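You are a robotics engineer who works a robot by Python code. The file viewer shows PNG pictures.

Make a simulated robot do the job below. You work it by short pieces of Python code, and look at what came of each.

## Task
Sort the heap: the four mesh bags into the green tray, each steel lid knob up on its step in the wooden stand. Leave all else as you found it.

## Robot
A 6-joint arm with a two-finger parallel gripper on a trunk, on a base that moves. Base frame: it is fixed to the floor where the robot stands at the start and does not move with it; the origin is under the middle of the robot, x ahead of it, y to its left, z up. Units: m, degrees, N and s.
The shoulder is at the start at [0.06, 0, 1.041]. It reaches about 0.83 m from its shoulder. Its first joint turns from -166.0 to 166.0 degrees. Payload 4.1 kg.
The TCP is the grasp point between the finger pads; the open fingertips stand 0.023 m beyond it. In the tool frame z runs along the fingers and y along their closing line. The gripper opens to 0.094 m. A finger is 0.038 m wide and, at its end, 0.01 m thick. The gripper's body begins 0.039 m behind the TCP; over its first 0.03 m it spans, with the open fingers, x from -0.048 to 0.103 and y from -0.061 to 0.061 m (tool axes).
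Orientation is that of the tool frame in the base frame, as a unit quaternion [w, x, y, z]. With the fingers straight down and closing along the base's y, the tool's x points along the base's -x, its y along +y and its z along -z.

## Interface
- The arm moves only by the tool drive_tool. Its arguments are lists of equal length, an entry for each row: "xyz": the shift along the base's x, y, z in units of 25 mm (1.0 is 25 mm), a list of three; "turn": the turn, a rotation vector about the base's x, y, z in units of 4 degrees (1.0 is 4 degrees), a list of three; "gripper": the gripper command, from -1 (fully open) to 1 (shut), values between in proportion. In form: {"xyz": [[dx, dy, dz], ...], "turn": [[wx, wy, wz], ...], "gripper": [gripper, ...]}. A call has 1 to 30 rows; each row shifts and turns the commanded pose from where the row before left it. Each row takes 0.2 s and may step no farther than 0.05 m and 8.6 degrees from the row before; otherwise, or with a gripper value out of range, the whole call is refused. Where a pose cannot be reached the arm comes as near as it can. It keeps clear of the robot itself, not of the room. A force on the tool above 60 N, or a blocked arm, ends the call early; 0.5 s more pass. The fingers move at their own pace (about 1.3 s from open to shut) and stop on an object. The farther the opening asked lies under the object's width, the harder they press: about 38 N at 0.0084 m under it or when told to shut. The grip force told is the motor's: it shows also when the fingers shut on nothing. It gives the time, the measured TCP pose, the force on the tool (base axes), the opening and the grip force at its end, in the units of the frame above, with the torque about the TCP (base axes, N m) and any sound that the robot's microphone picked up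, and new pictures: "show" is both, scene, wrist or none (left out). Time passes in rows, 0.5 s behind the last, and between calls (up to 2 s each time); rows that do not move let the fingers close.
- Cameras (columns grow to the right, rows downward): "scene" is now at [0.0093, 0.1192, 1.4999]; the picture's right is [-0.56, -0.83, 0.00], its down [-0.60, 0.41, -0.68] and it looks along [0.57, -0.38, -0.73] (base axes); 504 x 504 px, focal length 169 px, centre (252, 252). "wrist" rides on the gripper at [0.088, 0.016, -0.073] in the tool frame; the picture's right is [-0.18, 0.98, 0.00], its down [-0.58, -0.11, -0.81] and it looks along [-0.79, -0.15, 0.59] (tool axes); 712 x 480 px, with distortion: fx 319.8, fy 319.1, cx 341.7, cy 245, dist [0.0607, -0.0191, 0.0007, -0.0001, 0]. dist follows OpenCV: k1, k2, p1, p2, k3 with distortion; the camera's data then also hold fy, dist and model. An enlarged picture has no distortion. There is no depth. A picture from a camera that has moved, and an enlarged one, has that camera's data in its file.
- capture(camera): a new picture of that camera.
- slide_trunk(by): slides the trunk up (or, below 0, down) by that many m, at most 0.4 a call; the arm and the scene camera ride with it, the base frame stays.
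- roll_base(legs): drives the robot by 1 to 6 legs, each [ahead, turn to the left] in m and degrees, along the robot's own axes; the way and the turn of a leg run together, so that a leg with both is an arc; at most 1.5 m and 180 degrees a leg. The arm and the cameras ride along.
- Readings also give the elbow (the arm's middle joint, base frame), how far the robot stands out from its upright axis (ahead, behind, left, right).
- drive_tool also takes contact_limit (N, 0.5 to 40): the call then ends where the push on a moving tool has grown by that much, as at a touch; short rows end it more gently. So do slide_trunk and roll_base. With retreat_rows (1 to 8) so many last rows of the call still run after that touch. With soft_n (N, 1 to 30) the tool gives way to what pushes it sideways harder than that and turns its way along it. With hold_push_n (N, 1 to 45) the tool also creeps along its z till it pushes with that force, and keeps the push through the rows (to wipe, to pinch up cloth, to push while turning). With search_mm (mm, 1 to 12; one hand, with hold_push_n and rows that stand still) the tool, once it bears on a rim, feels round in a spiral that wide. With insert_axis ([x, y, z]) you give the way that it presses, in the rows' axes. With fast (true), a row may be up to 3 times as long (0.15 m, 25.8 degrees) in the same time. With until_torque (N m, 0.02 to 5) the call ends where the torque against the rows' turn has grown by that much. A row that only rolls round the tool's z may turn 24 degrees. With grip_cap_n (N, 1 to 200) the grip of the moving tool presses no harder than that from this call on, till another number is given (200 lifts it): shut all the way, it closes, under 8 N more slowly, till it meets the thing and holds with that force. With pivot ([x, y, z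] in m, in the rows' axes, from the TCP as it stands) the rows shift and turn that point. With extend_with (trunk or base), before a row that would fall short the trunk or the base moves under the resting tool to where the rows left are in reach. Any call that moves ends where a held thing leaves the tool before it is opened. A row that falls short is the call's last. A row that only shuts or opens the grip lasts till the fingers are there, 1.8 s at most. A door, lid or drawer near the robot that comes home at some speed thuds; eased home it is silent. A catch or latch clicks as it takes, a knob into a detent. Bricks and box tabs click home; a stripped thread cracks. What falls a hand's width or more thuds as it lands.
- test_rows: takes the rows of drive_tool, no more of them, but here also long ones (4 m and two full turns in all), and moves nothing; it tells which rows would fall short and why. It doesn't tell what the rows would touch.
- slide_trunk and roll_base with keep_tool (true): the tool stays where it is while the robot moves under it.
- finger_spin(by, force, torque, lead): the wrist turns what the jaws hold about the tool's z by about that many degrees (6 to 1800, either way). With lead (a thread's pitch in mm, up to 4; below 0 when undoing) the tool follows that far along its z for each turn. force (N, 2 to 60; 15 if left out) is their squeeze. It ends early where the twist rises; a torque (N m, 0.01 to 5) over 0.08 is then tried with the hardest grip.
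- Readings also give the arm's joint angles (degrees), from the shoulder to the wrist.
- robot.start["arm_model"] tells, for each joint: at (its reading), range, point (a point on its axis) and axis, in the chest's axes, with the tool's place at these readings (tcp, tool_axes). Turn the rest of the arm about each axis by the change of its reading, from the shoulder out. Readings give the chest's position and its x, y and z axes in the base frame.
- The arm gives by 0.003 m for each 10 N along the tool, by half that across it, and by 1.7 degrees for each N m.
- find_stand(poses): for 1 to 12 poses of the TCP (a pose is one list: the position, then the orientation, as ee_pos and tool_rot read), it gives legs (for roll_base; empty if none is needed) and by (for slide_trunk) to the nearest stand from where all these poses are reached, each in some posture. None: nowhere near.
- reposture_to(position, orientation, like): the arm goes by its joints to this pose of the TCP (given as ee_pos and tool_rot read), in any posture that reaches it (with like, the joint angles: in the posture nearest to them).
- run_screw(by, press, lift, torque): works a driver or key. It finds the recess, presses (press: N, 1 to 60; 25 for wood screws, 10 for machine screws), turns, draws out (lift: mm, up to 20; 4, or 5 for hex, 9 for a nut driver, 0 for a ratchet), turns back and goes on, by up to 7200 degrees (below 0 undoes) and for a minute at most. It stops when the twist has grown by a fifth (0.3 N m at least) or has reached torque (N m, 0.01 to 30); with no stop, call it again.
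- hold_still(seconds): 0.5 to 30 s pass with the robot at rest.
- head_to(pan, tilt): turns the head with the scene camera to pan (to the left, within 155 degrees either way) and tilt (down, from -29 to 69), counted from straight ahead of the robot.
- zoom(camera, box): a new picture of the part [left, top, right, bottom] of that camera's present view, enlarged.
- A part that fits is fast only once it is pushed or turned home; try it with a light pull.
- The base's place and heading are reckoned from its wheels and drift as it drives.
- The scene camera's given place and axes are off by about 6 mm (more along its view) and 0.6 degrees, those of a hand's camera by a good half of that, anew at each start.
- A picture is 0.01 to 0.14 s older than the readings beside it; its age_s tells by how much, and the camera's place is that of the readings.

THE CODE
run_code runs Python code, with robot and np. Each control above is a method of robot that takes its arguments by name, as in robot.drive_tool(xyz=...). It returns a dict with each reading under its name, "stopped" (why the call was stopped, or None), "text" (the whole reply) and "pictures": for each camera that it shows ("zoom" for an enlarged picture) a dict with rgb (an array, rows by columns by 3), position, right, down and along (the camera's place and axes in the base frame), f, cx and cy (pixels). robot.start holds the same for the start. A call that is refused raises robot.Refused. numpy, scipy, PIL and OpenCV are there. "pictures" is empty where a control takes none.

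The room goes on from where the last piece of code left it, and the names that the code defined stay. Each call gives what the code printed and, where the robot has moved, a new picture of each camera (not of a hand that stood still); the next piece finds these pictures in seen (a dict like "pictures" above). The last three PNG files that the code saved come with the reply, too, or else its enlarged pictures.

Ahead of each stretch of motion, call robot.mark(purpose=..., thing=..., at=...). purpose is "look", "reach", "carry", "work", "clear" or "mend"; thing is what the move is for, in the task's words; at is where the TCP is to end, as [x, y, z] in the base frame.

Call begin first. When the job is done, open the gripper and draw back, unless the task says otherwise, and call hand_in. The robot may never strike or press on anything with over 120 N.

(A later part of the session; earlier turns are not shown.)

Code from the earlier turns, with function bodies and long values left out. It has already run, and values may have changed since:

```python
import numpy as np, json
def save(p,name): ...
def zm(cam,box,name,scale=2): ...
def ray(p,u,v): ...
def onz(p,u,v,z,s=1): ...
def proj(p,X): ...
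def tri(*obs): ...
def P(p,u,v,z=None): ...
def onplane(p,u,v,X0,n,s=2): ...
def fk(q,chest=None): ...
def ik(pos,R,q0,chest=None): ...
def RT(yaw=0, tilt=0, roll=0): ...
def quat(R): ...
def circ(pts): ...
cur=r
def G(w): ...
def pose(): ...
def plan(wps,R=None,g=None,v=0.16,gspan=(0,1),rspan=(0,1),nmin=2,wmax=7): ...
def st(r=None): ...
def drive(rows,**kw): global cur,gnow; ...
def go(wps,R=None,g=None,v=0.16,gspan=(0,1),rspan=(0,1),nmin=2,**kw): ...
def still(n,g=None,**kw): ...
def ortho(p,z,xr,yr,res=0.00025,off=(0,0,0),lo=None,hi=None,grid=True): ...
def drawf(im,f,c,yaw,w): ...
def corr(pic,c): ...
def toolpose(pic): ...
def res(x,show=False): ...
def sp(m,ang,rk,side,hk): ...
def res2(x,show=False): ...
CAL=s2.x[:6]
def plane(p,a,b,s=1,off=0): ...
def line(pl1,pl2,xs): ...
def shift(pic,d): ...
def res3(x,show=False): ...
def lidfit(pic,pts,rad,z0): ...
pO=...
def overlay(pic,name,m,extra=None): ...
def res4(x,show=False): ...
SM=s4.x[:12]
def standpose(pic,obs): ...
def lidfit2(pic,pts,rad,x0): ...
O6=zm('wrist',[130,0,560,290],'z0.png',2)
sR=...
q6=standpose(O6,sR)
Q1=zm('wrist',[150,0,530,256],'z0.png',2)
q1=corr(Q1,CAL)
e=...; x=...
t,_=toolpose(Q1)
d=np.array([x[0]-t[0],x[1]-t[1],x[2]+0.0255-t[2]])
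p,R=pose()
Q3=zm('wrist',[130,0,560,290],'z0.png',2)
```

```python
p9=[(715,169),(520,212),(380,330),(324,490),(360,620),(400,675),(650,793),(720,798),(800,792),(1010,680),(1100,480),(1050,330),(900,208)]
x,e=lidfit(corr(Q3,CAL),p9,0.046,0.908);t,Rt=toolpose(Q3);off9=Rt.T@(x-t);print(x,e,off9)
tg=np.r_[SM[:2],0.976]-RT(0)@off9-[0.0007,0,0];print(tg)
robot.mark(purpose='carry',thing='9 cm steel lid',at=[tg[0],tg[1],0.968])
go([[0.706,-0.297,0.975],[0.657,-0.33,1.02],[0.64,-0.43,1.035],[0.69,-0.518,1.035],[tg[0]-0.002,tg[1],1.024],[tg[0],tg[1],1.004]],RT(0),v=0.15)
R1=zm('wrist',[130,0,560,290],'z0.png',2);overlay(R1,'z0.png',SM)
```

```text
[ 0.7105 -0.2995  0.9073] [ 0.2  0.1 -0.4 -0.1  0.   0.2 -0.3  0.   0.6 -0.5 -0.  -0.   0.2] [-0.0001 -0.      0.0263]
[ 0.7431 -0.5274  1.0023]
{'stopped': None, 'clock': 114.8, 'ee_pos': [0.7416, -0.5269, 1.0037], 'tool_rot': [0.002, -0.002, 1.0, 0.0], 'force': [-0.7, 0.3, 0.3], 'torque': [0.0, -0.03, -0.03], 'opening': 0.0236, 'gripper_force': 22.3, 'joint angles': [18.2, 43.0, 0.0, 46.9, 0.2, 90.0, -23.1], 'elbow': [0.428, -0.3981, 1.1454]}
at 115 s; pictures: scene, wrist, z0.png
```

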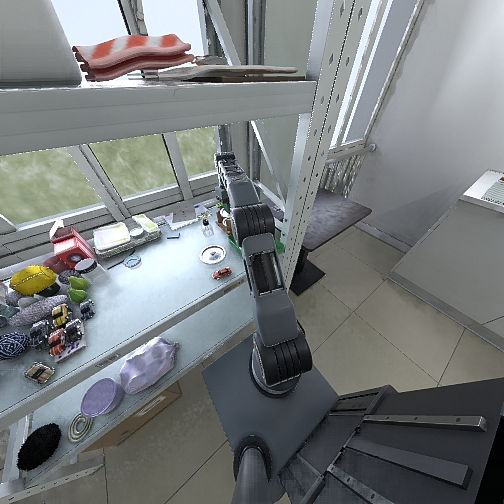

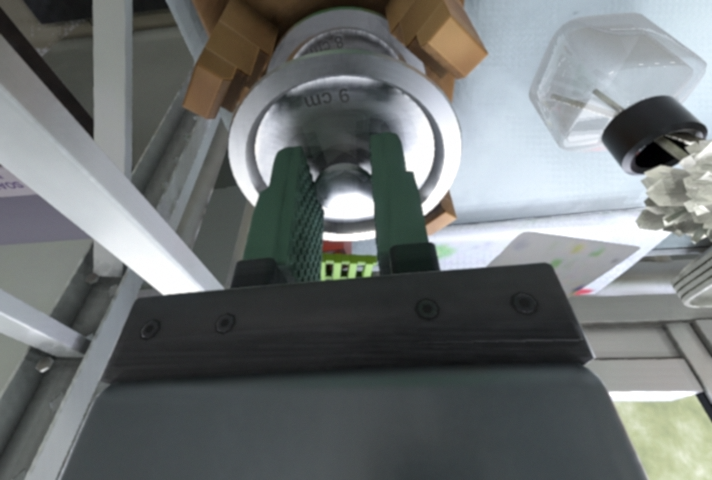

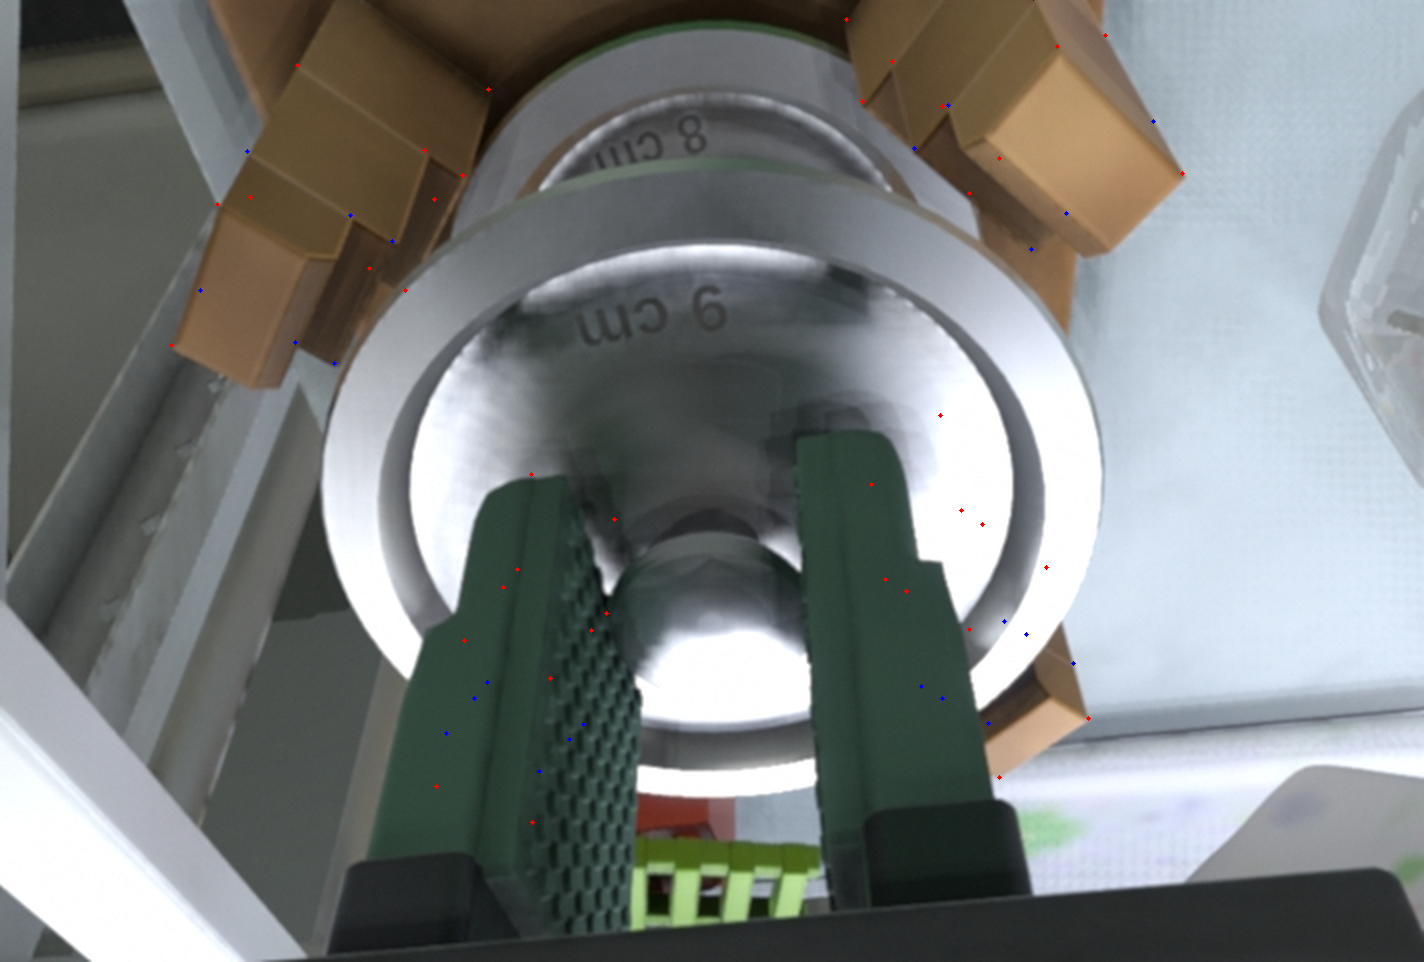

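```python
sS=[(225,'r1',-1,0,490,92),(225,'r1',-1,1,467,179),(225,'r2',-1,1,427,154),(225,'r2',-1,2,395,243),(225,'r3',-1,2,353,219),(225,'o',-1,1,299,67),(225,'o',-1,2,249,154),(225,'o',-1,3,220,207),(225,'o',1,3,174,348),(225,'r2',1,2,336,365),(135,'r1',1,0,845,22),(135,'r1',1,1,864,106),(135,'r2',1,1,893,66),(135,'r2',1,2,917,153),(135,'r3',1,2,948,110),(135,'o',1,3,1057,48),(135,'o',-1,3,1182,174),(45,'o',1,3,1087,718),(45,'o',1,2,1072,665)]
qq=standpose(R1,sS);x,e=lidfit(qq,p9,0.046,0.977);print(x,e,'offset',SM[:2]-x[:2])
d=SM[:2]-x[:2]
if np.abs(d).max()<0.004:
    p,R=pose();dz=0.955-x[2]
    drive(dict(xyz=(np.array([[d[0],d[1],-0.003]]+[[0,0,(dz+0.003)/5]]*5)/0.025).tolist(),turn=[[0,0,0]]*6,gripper=[1]*6),contact_limit=2.5)
    R2=zm('wrist',[130,0,560,290],'z0.png',2);overlay(R2,'z0.png',SM)
```

```text
cam shift [-0.0003 -0.0002  0.0002  0.0008  0.0012  0.0007] 1.9798747153888978
[ 0.7412 -0.5267  0.9785] [ 0.3  0.1 -0.4 -0.2 -0.1  0.2 -0.2  0.1  0.7 -0.6 -0.1 -0.   0.3] offset [ 0.0027 -0.0007]
{'stopped': None, 'clock': 116.5, 'ee_pos': [0.7444, -0.5264, 0.9809], 'tool_rot': [0.001, -0.002, 1.0, 0.0], 'force': [-0.3, -0.8, -0.8], 'torque': [0.03, 0.04, -0.03], 'opening': 0.0236, 'gripper_force': 21.8, 'joint angles': [17.9, 43.6, 0.0, 49.9, 0.1, 86.5, -22.8], 'elbow': [0.434, -0.3955, 1.1403]}
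at 116 s; pictures: scene, wrist, z0.png
```

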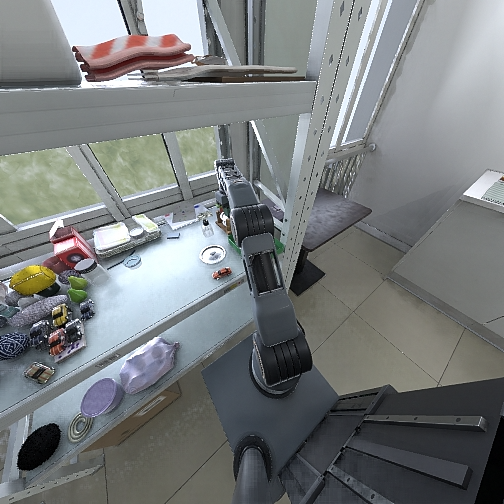

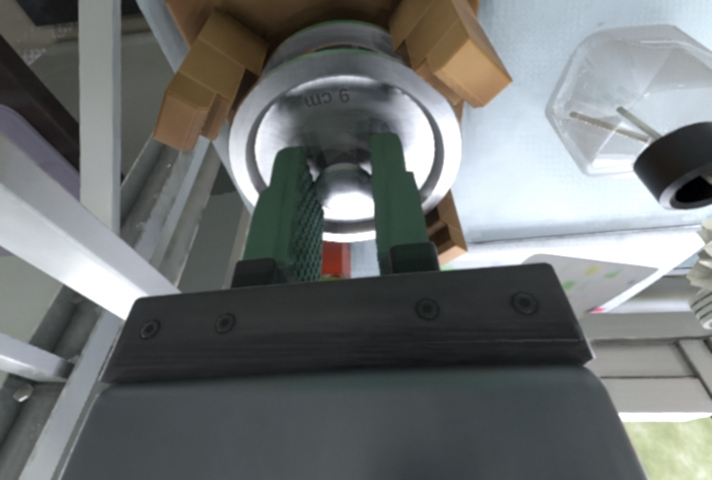

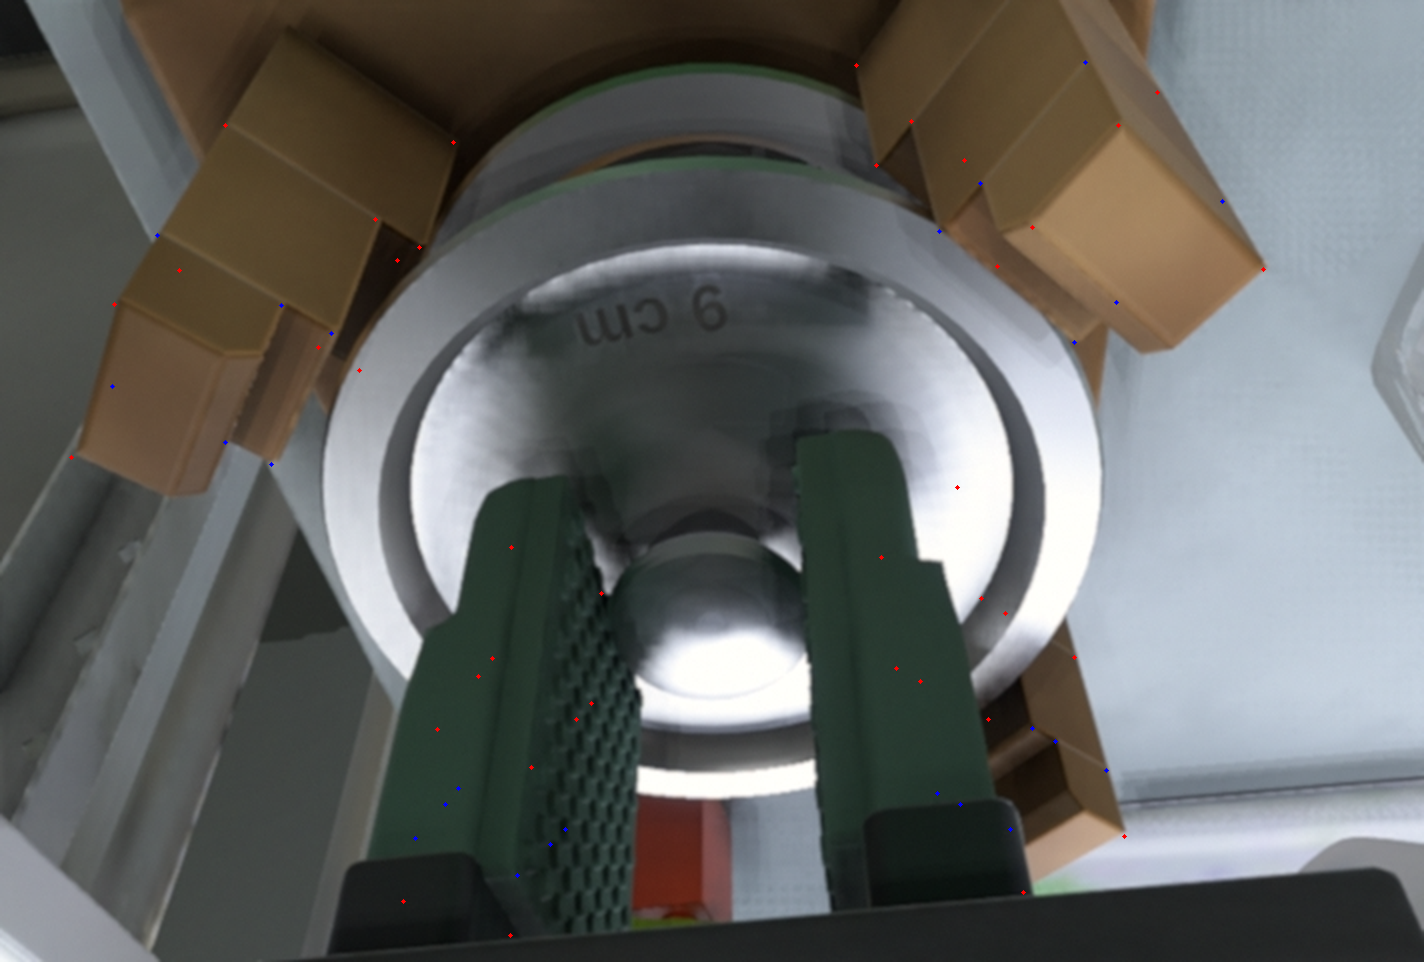

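```python
sT=[(225,'r1',-1,0,455,144),(225,'r1',-1,1,422,247),(225,'r2',-1,1,381,220),(225,'r2',-1,2,334,334),(225,'r3',-1,2,285,305),(225,'o',-1,1,227,127),(225,'o',-1,2,160,237),(225,'o',-1,3,120,303),(225,'o',1,3,76,455),(225,'r2',1,2,274,464),(135,'r1',1,0,856,67),(135,'r1',1,1,877,168),(135,'r2',1,1,913,124),(135,'r2',1,2,944,231),(135,'r3',1,2,983,186),(135,'o',1,3,1120,127),(135,'o',-1,3,1265,267),(135,'r2',-1,2,1078,342),(45,'o',1,3,1124,834),(45,'o',1,2,1107,768),(45,'r3',1,2,1058,741)]
qq=standpose(R2,sT);x,e=lidfit(qq,p9,0.046,0.955);d=SM[:2]-x[:2];print(x,'offset',d)
d=np.clip(d,-0.001,0.001)*0.7
drive(dict(xyz=(np.array([[d[0],d[1],-0.004],[0,0,-0.004]]+[[0,0,-0.002]]*4)/0.025).tolist(),turn=[[0,0,0]]*6,gripper=[1]*6),contact_limit=3)
R3=zm('wrist',[130,0,560,290],'z0.png',2);overlay(R3,'z0.png',SM)
```

```text
cam shift [-0.0002 -0.0006  0.0004  0.0027  0.001   0.0012] 1.9888297511906405
[ 0.7444 -0.5265  0.955 ] offset [-0.0005 -0.0009]
{'stopped': "stopped in row 6: the force on the tool changed by as much as was asked; the commanded pose now lies on the row's line, as far along as the tool got", 'clock': 118.2, 'ee_pos': [0.7442, -0.528, 0.9706], 'tool_rot': [0.002, -0.002, 1.0, 0.001], 'force': [-1.1, -0.1, 1.1], 'torque': [-0.01, -0.02, -0.03], 'opening': 0.0236, 'gripper_force': 22.3, 'joint angles': [18.1, 43.4, 0.0, 52.1, 0.2, 84.4, -23.0], 'elbow': [0.434, -0.3946, 1.1435]}
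at 118 s; pictures: scene, wrist, z0.png
```

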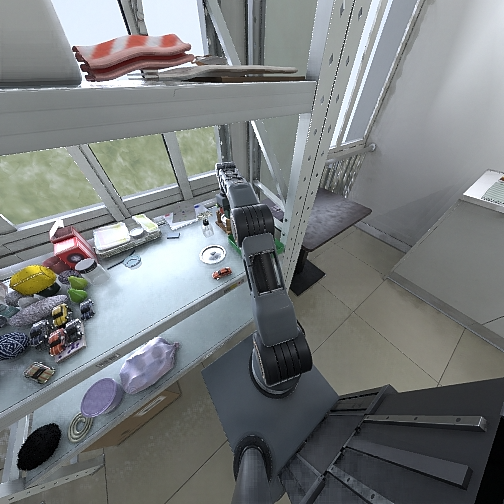

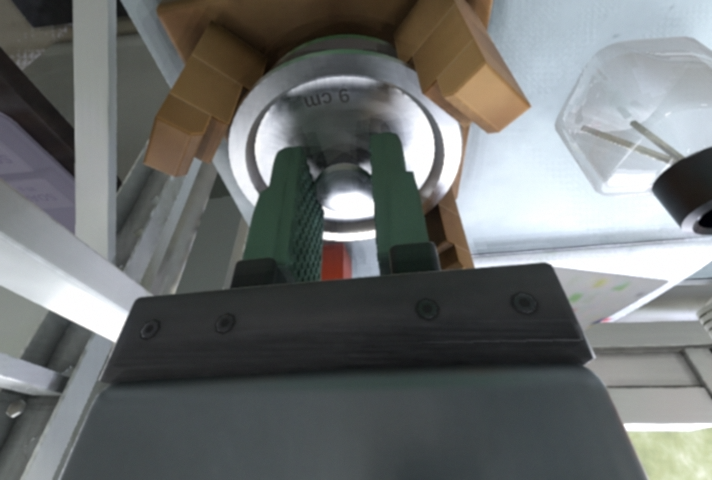

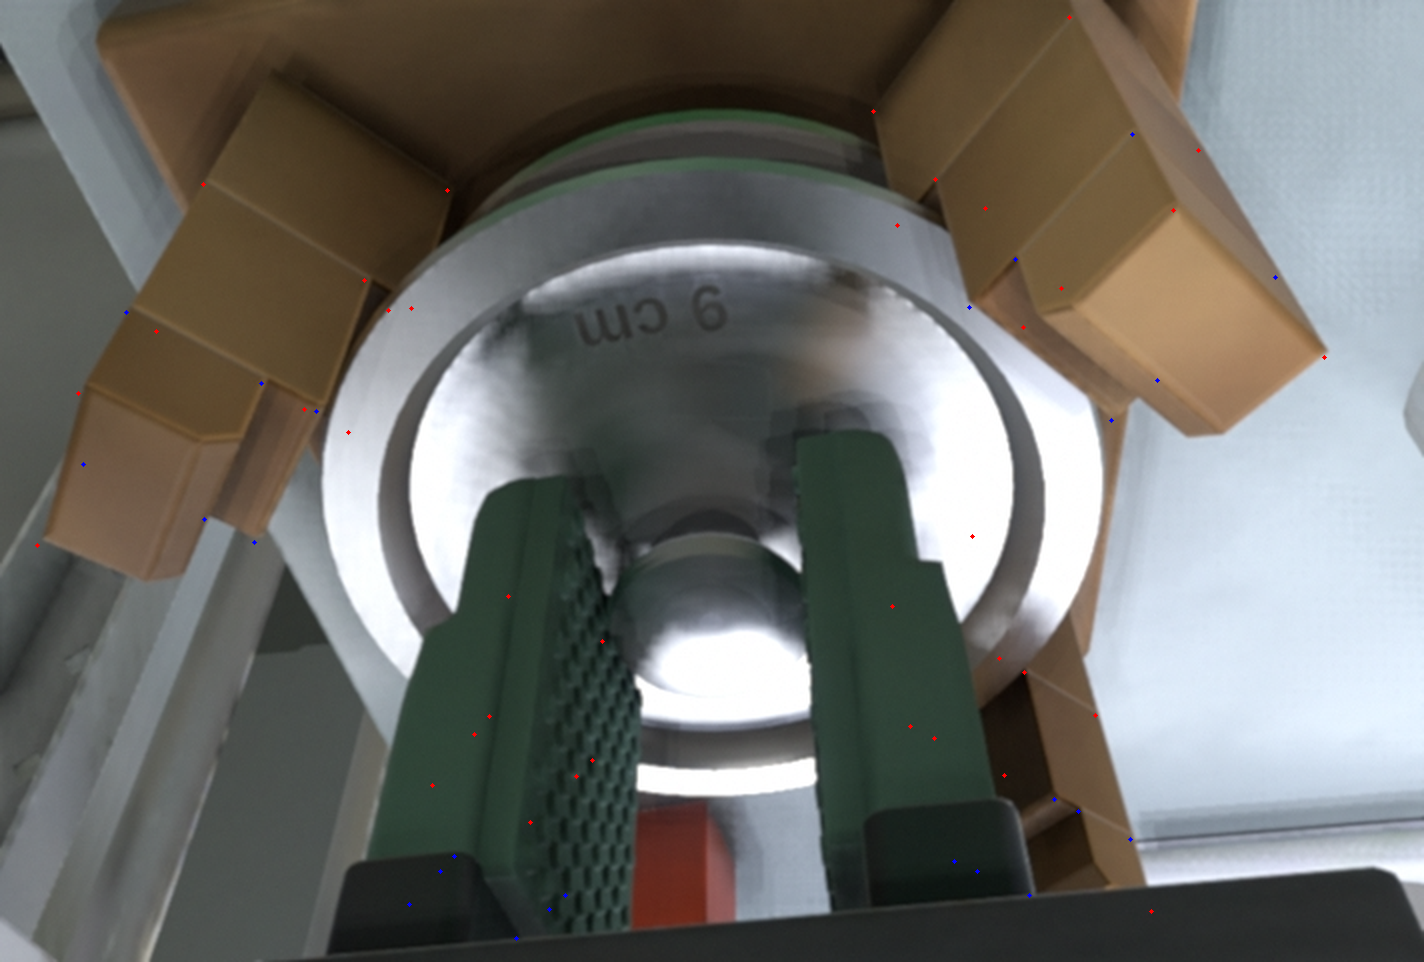

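```python
robot.mark(purpose='clear',thing='9 cm steel lid',at=[0.744,-0.527,1.02])
still(2,G(0.036))
robot.mark(purpose='reach',thing='10 cm steel lid',at=[0.627,-0.355,0.935])
p,R=pose()
go([[p[0],p[1],1.01],[0.70,-0.512,1.03],[0.64,-0.42,1.01],[0.626,-0.356,0.954]],RT(0),G(0.04),v=0.17,gspan=(0.3,0.8))
T1=zm('wrist',[130,0,560,290],'z0.png',2)
T2=zm('scene',[205,192,265,252],'z1.png',2)
```

```text
{'stopped': None, 'clock': 119.1, 'ee_pos': [0.7442, -0.5279, 0.9705], 'tool_rot': [0.002, -0.002, 1.0, 0.001], 'force': [0.0, -0.4, -0.3], 'torque': [-0.01, 0.01, -0.05], 'opening': 0.0355, 'gripper_force': 0.0, 'joint angles': [18.1, 43.4, 0.0, 52.1, 0.2, 84.4, -23.0], 'elbow': [0.434, -0.3946, 1.1435]}
{'stopped': None, 'clock': 121.7, 'ee_pos': [0.6255, -0.3564, 0.9528], 'tool_rot': [0.001, 0.002, 1.0, -0.003], 'force': [0.3, 0.5, -0.5], 'torque': [-0.01, 0.03, -0.01], 'opening': 0.0406, 'gripper_force': 0.0, 'joint angles': [2.4, 11.8, 0.0, 103.1, -0.4, 65.1, -6.6], 'elbow': [0.3096, -0.3153, 1.2369]}
at 122 s; pictures: scene, wrist, z0.png, z1.png
```

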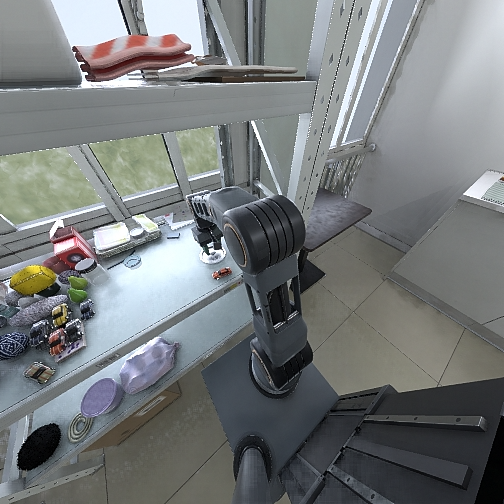

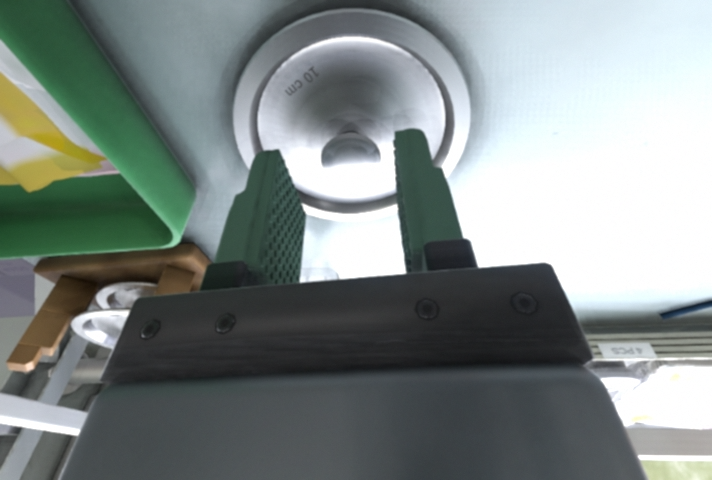

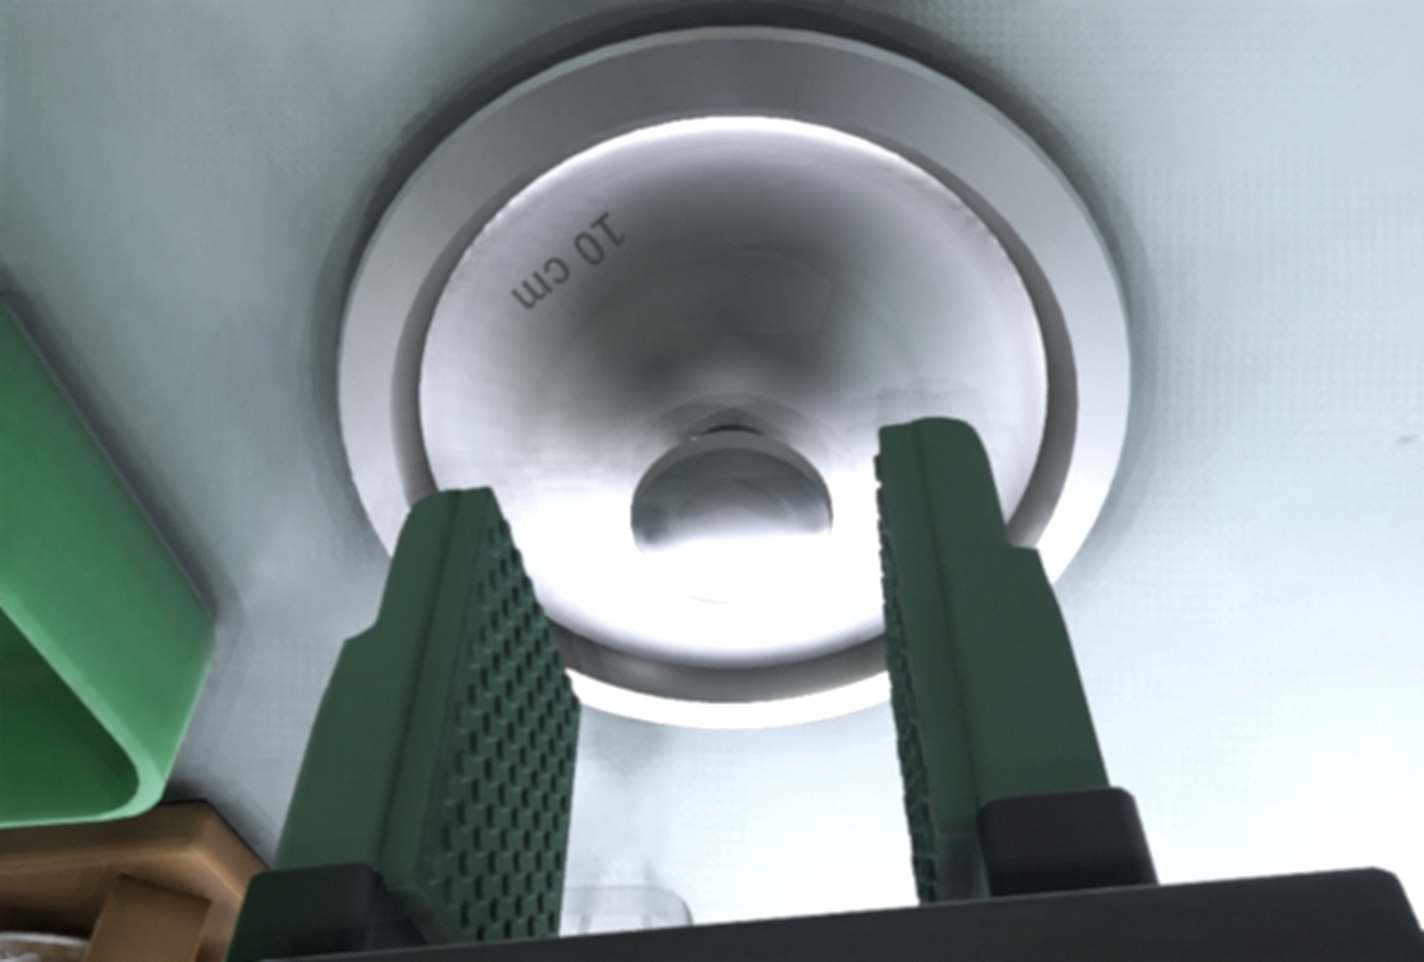

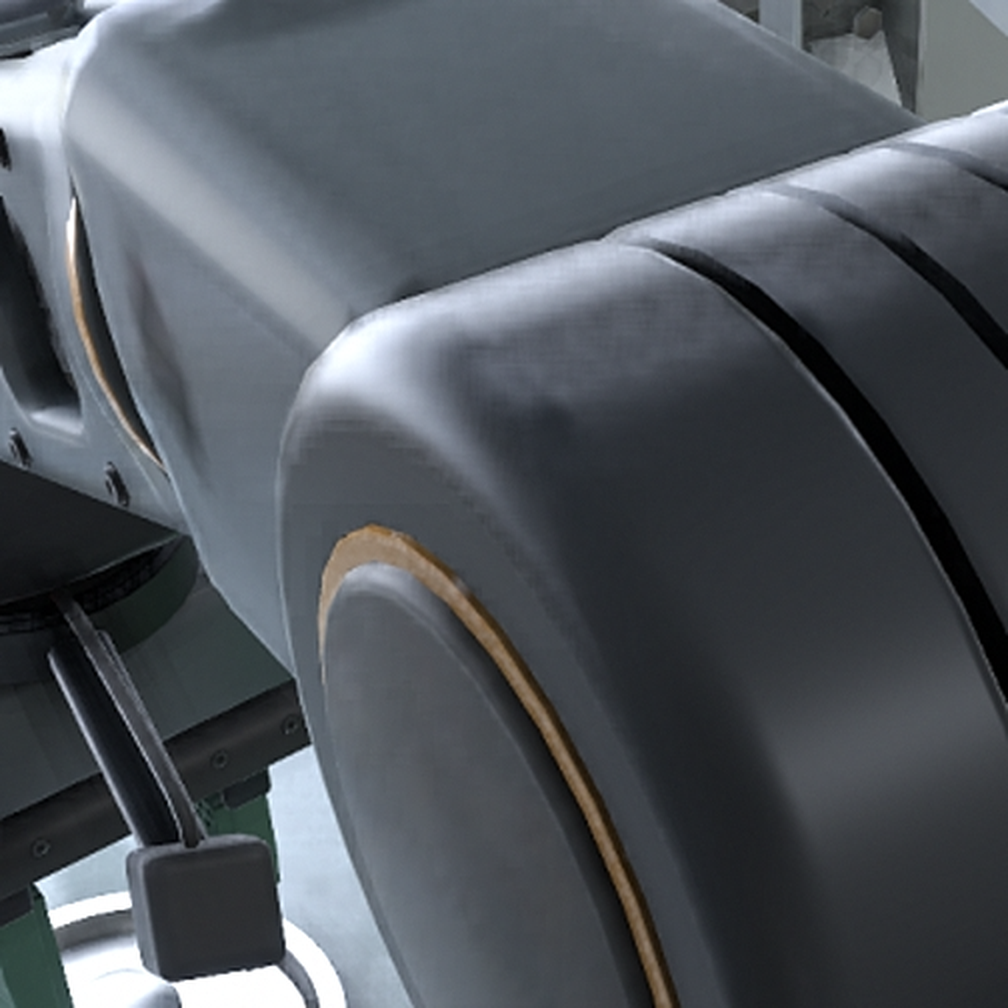

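```python
q1=corr(T1,CAL)
x,e=lidfit(q1,[(740,39),(530,92),(390,220),(340,385),(375,535),(610,714),(730,729),(870,708),(1075,555),(1130,380),(1085,222),(940,85)],0.051,0.908);t,_=toolpose(T1);print(x,e,t,cur['ee_pos'])
d=np.array([x[0]-t[0],x[1]-t[1],x[2]+0.0265-t[2]]);print(d)
p,R=pose()
go([p+d*[1,1,0.4],p+d],v=0.04,contact_limit=4)
still(2,1,grip_cap_n=25)
T3=zm('wrist',[130,0,560,290],'z0.png',2)
```

```text
[ 0.6278 -0.3539  0.9076] [ 0.  -0.  -0.  -0.1  0.1  0.  -0.2  0.2 -0.1 -0.  -0.1  0.1] [ 0.6262 -0.356   0.9529] [0.6255, -0.3564, 0.9528]
[ 0.0016  0.0022 -0.0189]
{'stopped': None, 'clock': 123.0, 'ee_pos': [0.6271, -0.3546, 0.9352], 'tool_rot': [0.0, 0.003, 1.0, -0.003], 'force': [-0.3, -0.5, -0.4], 'torque': [0.0, 0.02, 0.02], 'opening': 0.0406, 'gripper_force': 0.0, 'joint angles': [2.1, 13.1, 0.0, 104.6, -0.3, 62.3, -6.3], 'elbow': [0.3169, -0.3187, 1.2396]}
{'stopped': None, 'clock': 124.4, 'ee_pos': [0.6273, -0.3547, 0.9351], 'tool_rot': [0.0, 0.003, 1.0, -0.003], 'force': [0.5, 0.3, 0.6], 'torque': [-0.01, 0.03, 0.0], 'opening': 0.0252, 'gripper_force': 22.4, 'joint angles': [2.0, 13.1, 0.0, 104.6, -0.3, 62.3, -6.3], 'elbow': [0.3169, -0.3187, 1.2396]}
at 124 s; pictures: scene, wrist, z0.png
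```

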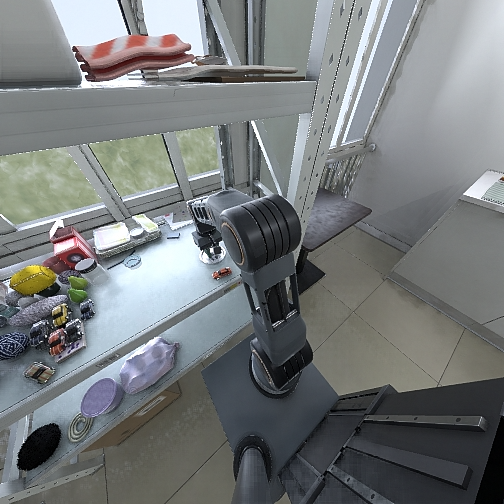

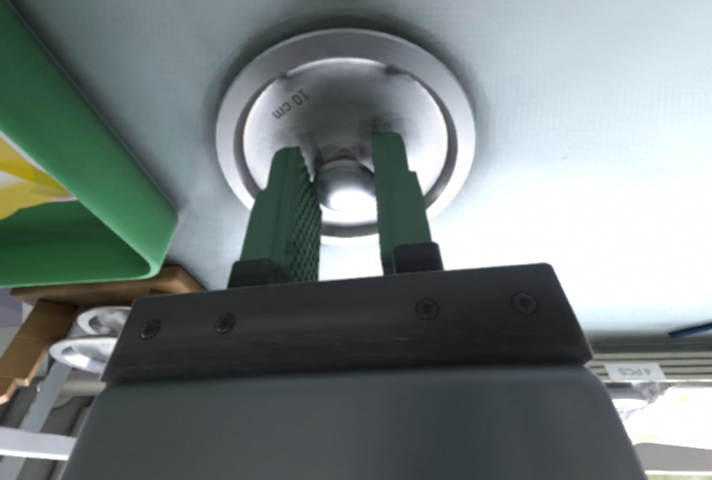

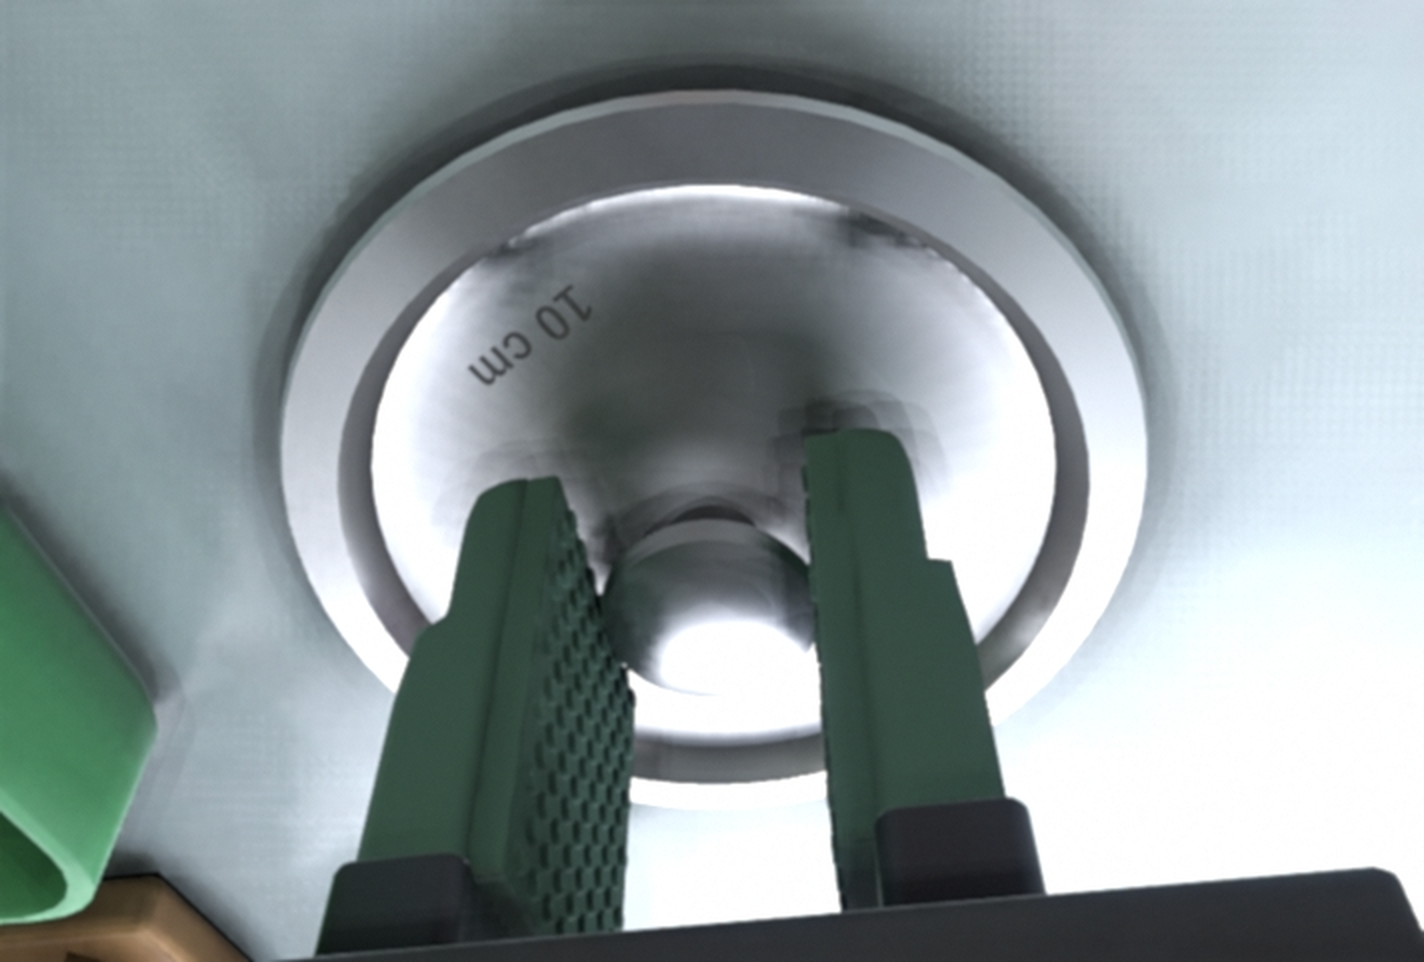

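```python
p10=[(715,103),(500,150),(345,280),(283,465),(325,605),(385,685),(640,805),(715,810),(800,805),(1040,690),(1145,460),(1090,285),(925,145)]
x,e=lidfit(corr(T3,CAL),p10,0.051,0.908);t,Rt=toolpose(T3);off10=Rt.T@(x-t);print(x,e,off10)
tg=np.r_[SM[:2],0.985]-RT(0)@off10;print(tg)
robot.mark(purpose='carry',thing='10 cm steel lid',at=[tg[0],tg[1],0.991])
go([[0.626,-0.357,0.98],[0.635,-0.44,1.03],[0.69,-0.52,1.037],[tg[0]-0.003,tg[1],1.028],[tg[0],tg[1],1.013]],RT(0),v=0.14)
U1=zm('wrist',[130,0,560,290],'z0.png',2);overlay(U1,'z0.png',SM)
```

```text
[ 0.6275 -0.3534  0.9083] [ 0.2  0.2 -0.2  0.  -0.3  0.   0.1 -0.1  0.4 -0.1 -0.3 -0.2  0.3] [-0.0002  0.0003  0.0275]
[ 0.7436 -0.5277  1.0125]
{'stopped': None, 'clock': 127.7, 'ee_pos': [0.7425, -0.5258, 1.0112], 'tool_rot': [-0.002, -0.002, 1.0, 0.004], 'force': [-0.1, 0.5, -0.8], 'torque': [0.01, -0.03, 0.0], 'opening': 0.0252, 'gripper_force': 22.2, 'joint angles': [17.9, 44.0, 0.0, 44.0, 0.3, 92.4, -22.8], 'elbow': [0.4302, -0.3983, 1.1416]}
at 128 s; pictures: scene, wrist, z0.png
```

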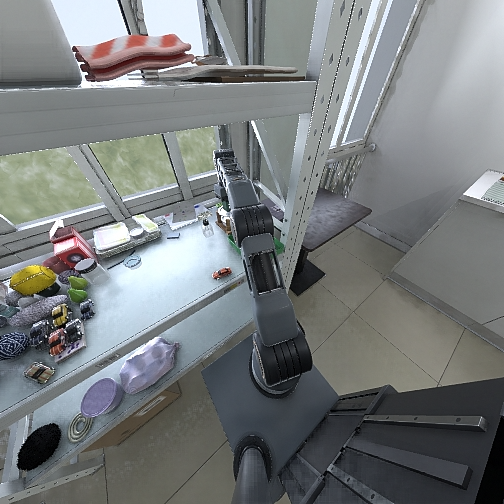

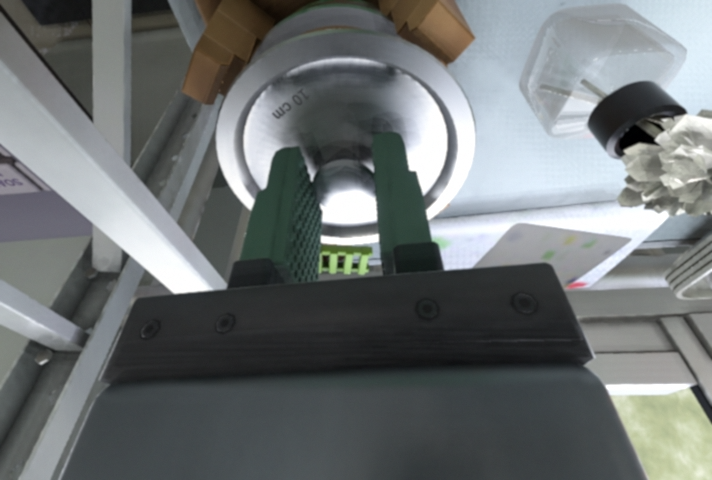

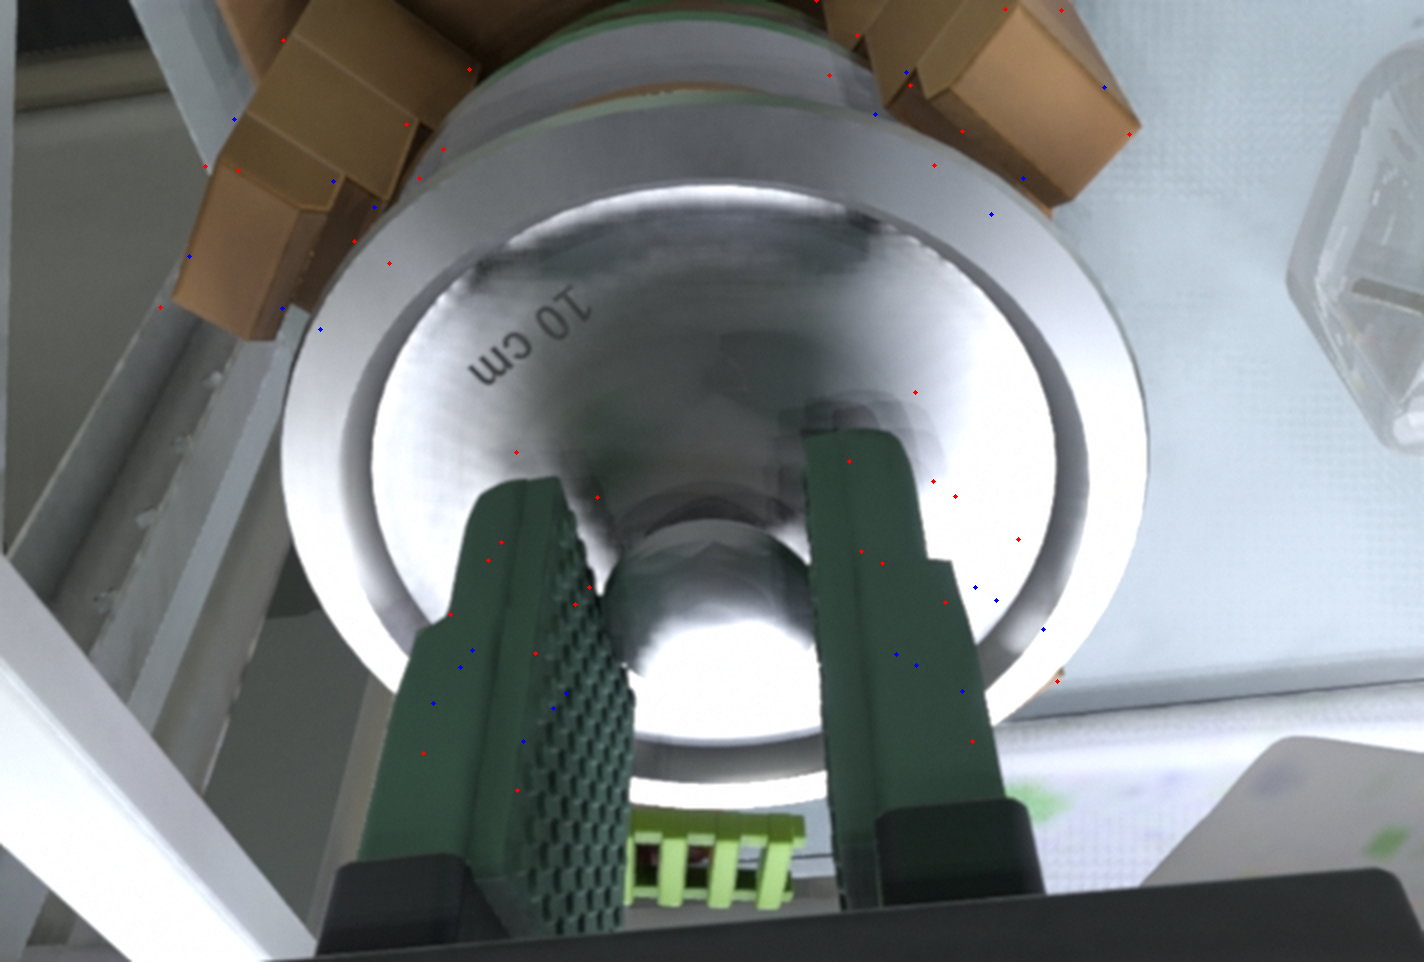

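```python
sU=[(225,'r1',-1,0,480,64),(225,'r2',-1,1,419,120),(225,'r2',-1,2,388,200),(225,'r3',-1,2,345,174),(225,'o',-1,1,293,36),(225,'o',-1,2,246,114),(225,'o',-1,3,218,160),(225,'o',1,3,173,300),(135,'r2',1,1,866,32),(135,'r2',1,2,886,109),(135,'r3',1,2,917,68),(135,'o',1,3,1016,3),(135,'o',-1,3,1140,126),(45,'o',1,3,1065,673)]
qq=standpose(U1,sU);x,e=lidfit(qq,p10,0.051,0.985);d=SM[:2]-x[:2];print(x,'offset',d)
if np.abs(d).max()<0.004:
    dz=SM[3]+SM[10]+0.0015-x[2]-0.003;print(dz)
    drive(dict(xyz=(np.array([[d[0],d[1],-0.002]]+[[0,0,(dz+0.002+0.008)/4]]*4+[[0,0,-0.002]]*4)/0.025).tolist(),turn=[[0,0,0]]*9,gripper=[1]*9),contact_limit=3)
    U2=zm('wrist',[130,0,560,290],'z0.png',2);overlay(U2,'z0.png',SM)
```

```text
cam shift [-0.     -0.0011  0.001  -0.0006  0.0002 -0.0008] 1.4454056532764905
[ 0.7427 -0.5242  0.985 ] offset [ 0.0012 -0.0032]
-0.023773737780963252
{'stopped': "stopped in row 9: the force on the tool changed by as much as was asked; the commanded pose now lies on the row's line, as far along as the tool got", 'clock': 130.0, 'ee_pos': [0.7434, -0.5288, 0.9935], 'tool_rot': [-0.001, -0.002, 1.0, 0.004], 'force': [-0.3, 0.9, 0.2], 'torque': [-0.02, 0.0, -0.01], 'opening': 0.0252, 'gripper_force': 22.4, 'joint angles': [18.2, 44.2, 0.0, 46.7, 0.3, 89.4, -23.2], 'elbow': [0.4322, -0.3989, 1.1393]}
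at 130 s; pictures: scene, wrist, z0.png
```

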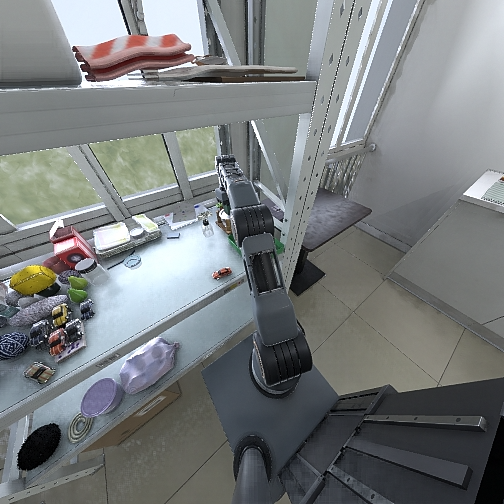

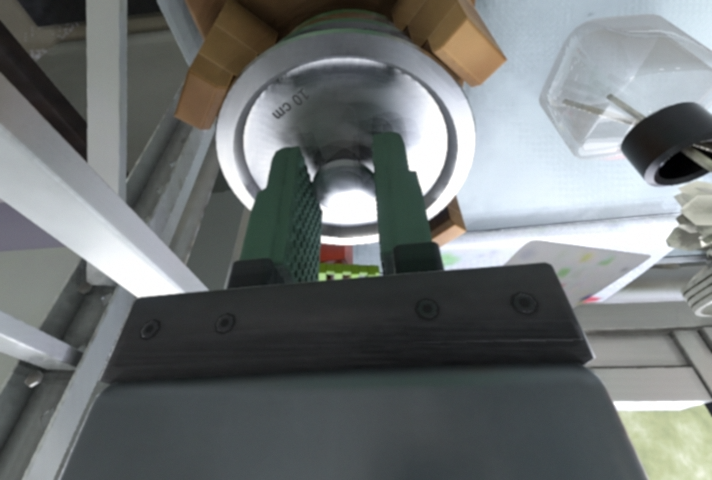

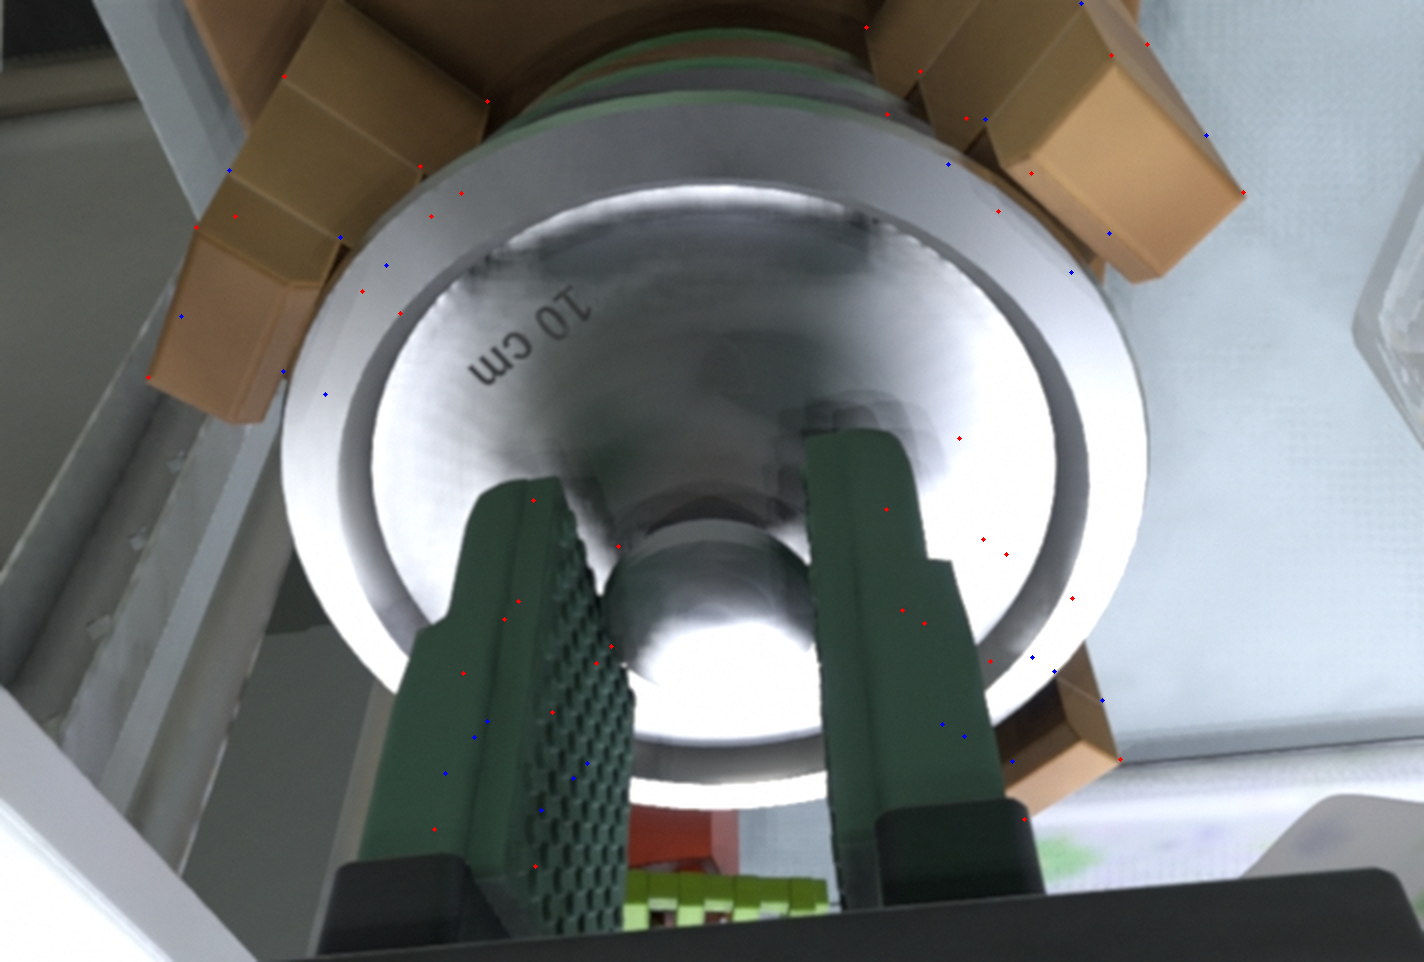

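```python
robot.mark(purpose='clear',thing='10 cm steel lid',at=[0.39,-0.48,1.05])
still(2,G(0.038))
p,R=pose()
go([[p[0]-0.002,p[1],1.03],[0.68,-0.515,1.05],[0.53,-0.49,1.05],[0.39,-0.48,1.05]],RT(0),-1,v=0.18,gspan=(0.2,0.8))
V1=zm('scene',[210,197,256,243],'z0.png',2)
V2=zm('scene',[130,180,300,350],'z1.png',2)
V3=zm('wrist',[200,100,500,300],'z2.png',2)
```

```text
{'stopped': None, 'clock': 130.9, 'ee_pos': [0.7444, -0.5309, 0.994], 'tool_rot': [-0.001, -0.002, 1.0, 0.004], 'force': [-0.4, 0.5, 0.0], 'torque': [-0.02, 0.0, 0.0], 'opening': 0.0383, 'gripper_force': 0.1, 'joint angles': [18.3, 44.5, 0.0, 46.2, 0.3, 89.6, -23.2], 'elbow': [0.4331, -0.4, 1.1384]}
{'stopped': None, 'clock': 134.1, 'ee_pos': [0.3886, -0.4812, 1.0502], 'tool_rot': [-0.001, 0.002, 1.0, -0.001], 'force': [-0.6, 0.6, 0.0], 'torque': [0.04, 0.02, 0.01], 'opening': 0.094, 'gripper_force': 0.1, 'joint angles': [39.6, -22.7, 0.0, 121.6, -0.2, 81.0, -44.1], 'elbow': [0.1478, -0.2425, 1.2413]}
at 134 s; pictures: scene, wrist, z0.png, z1.png, z2.png
```

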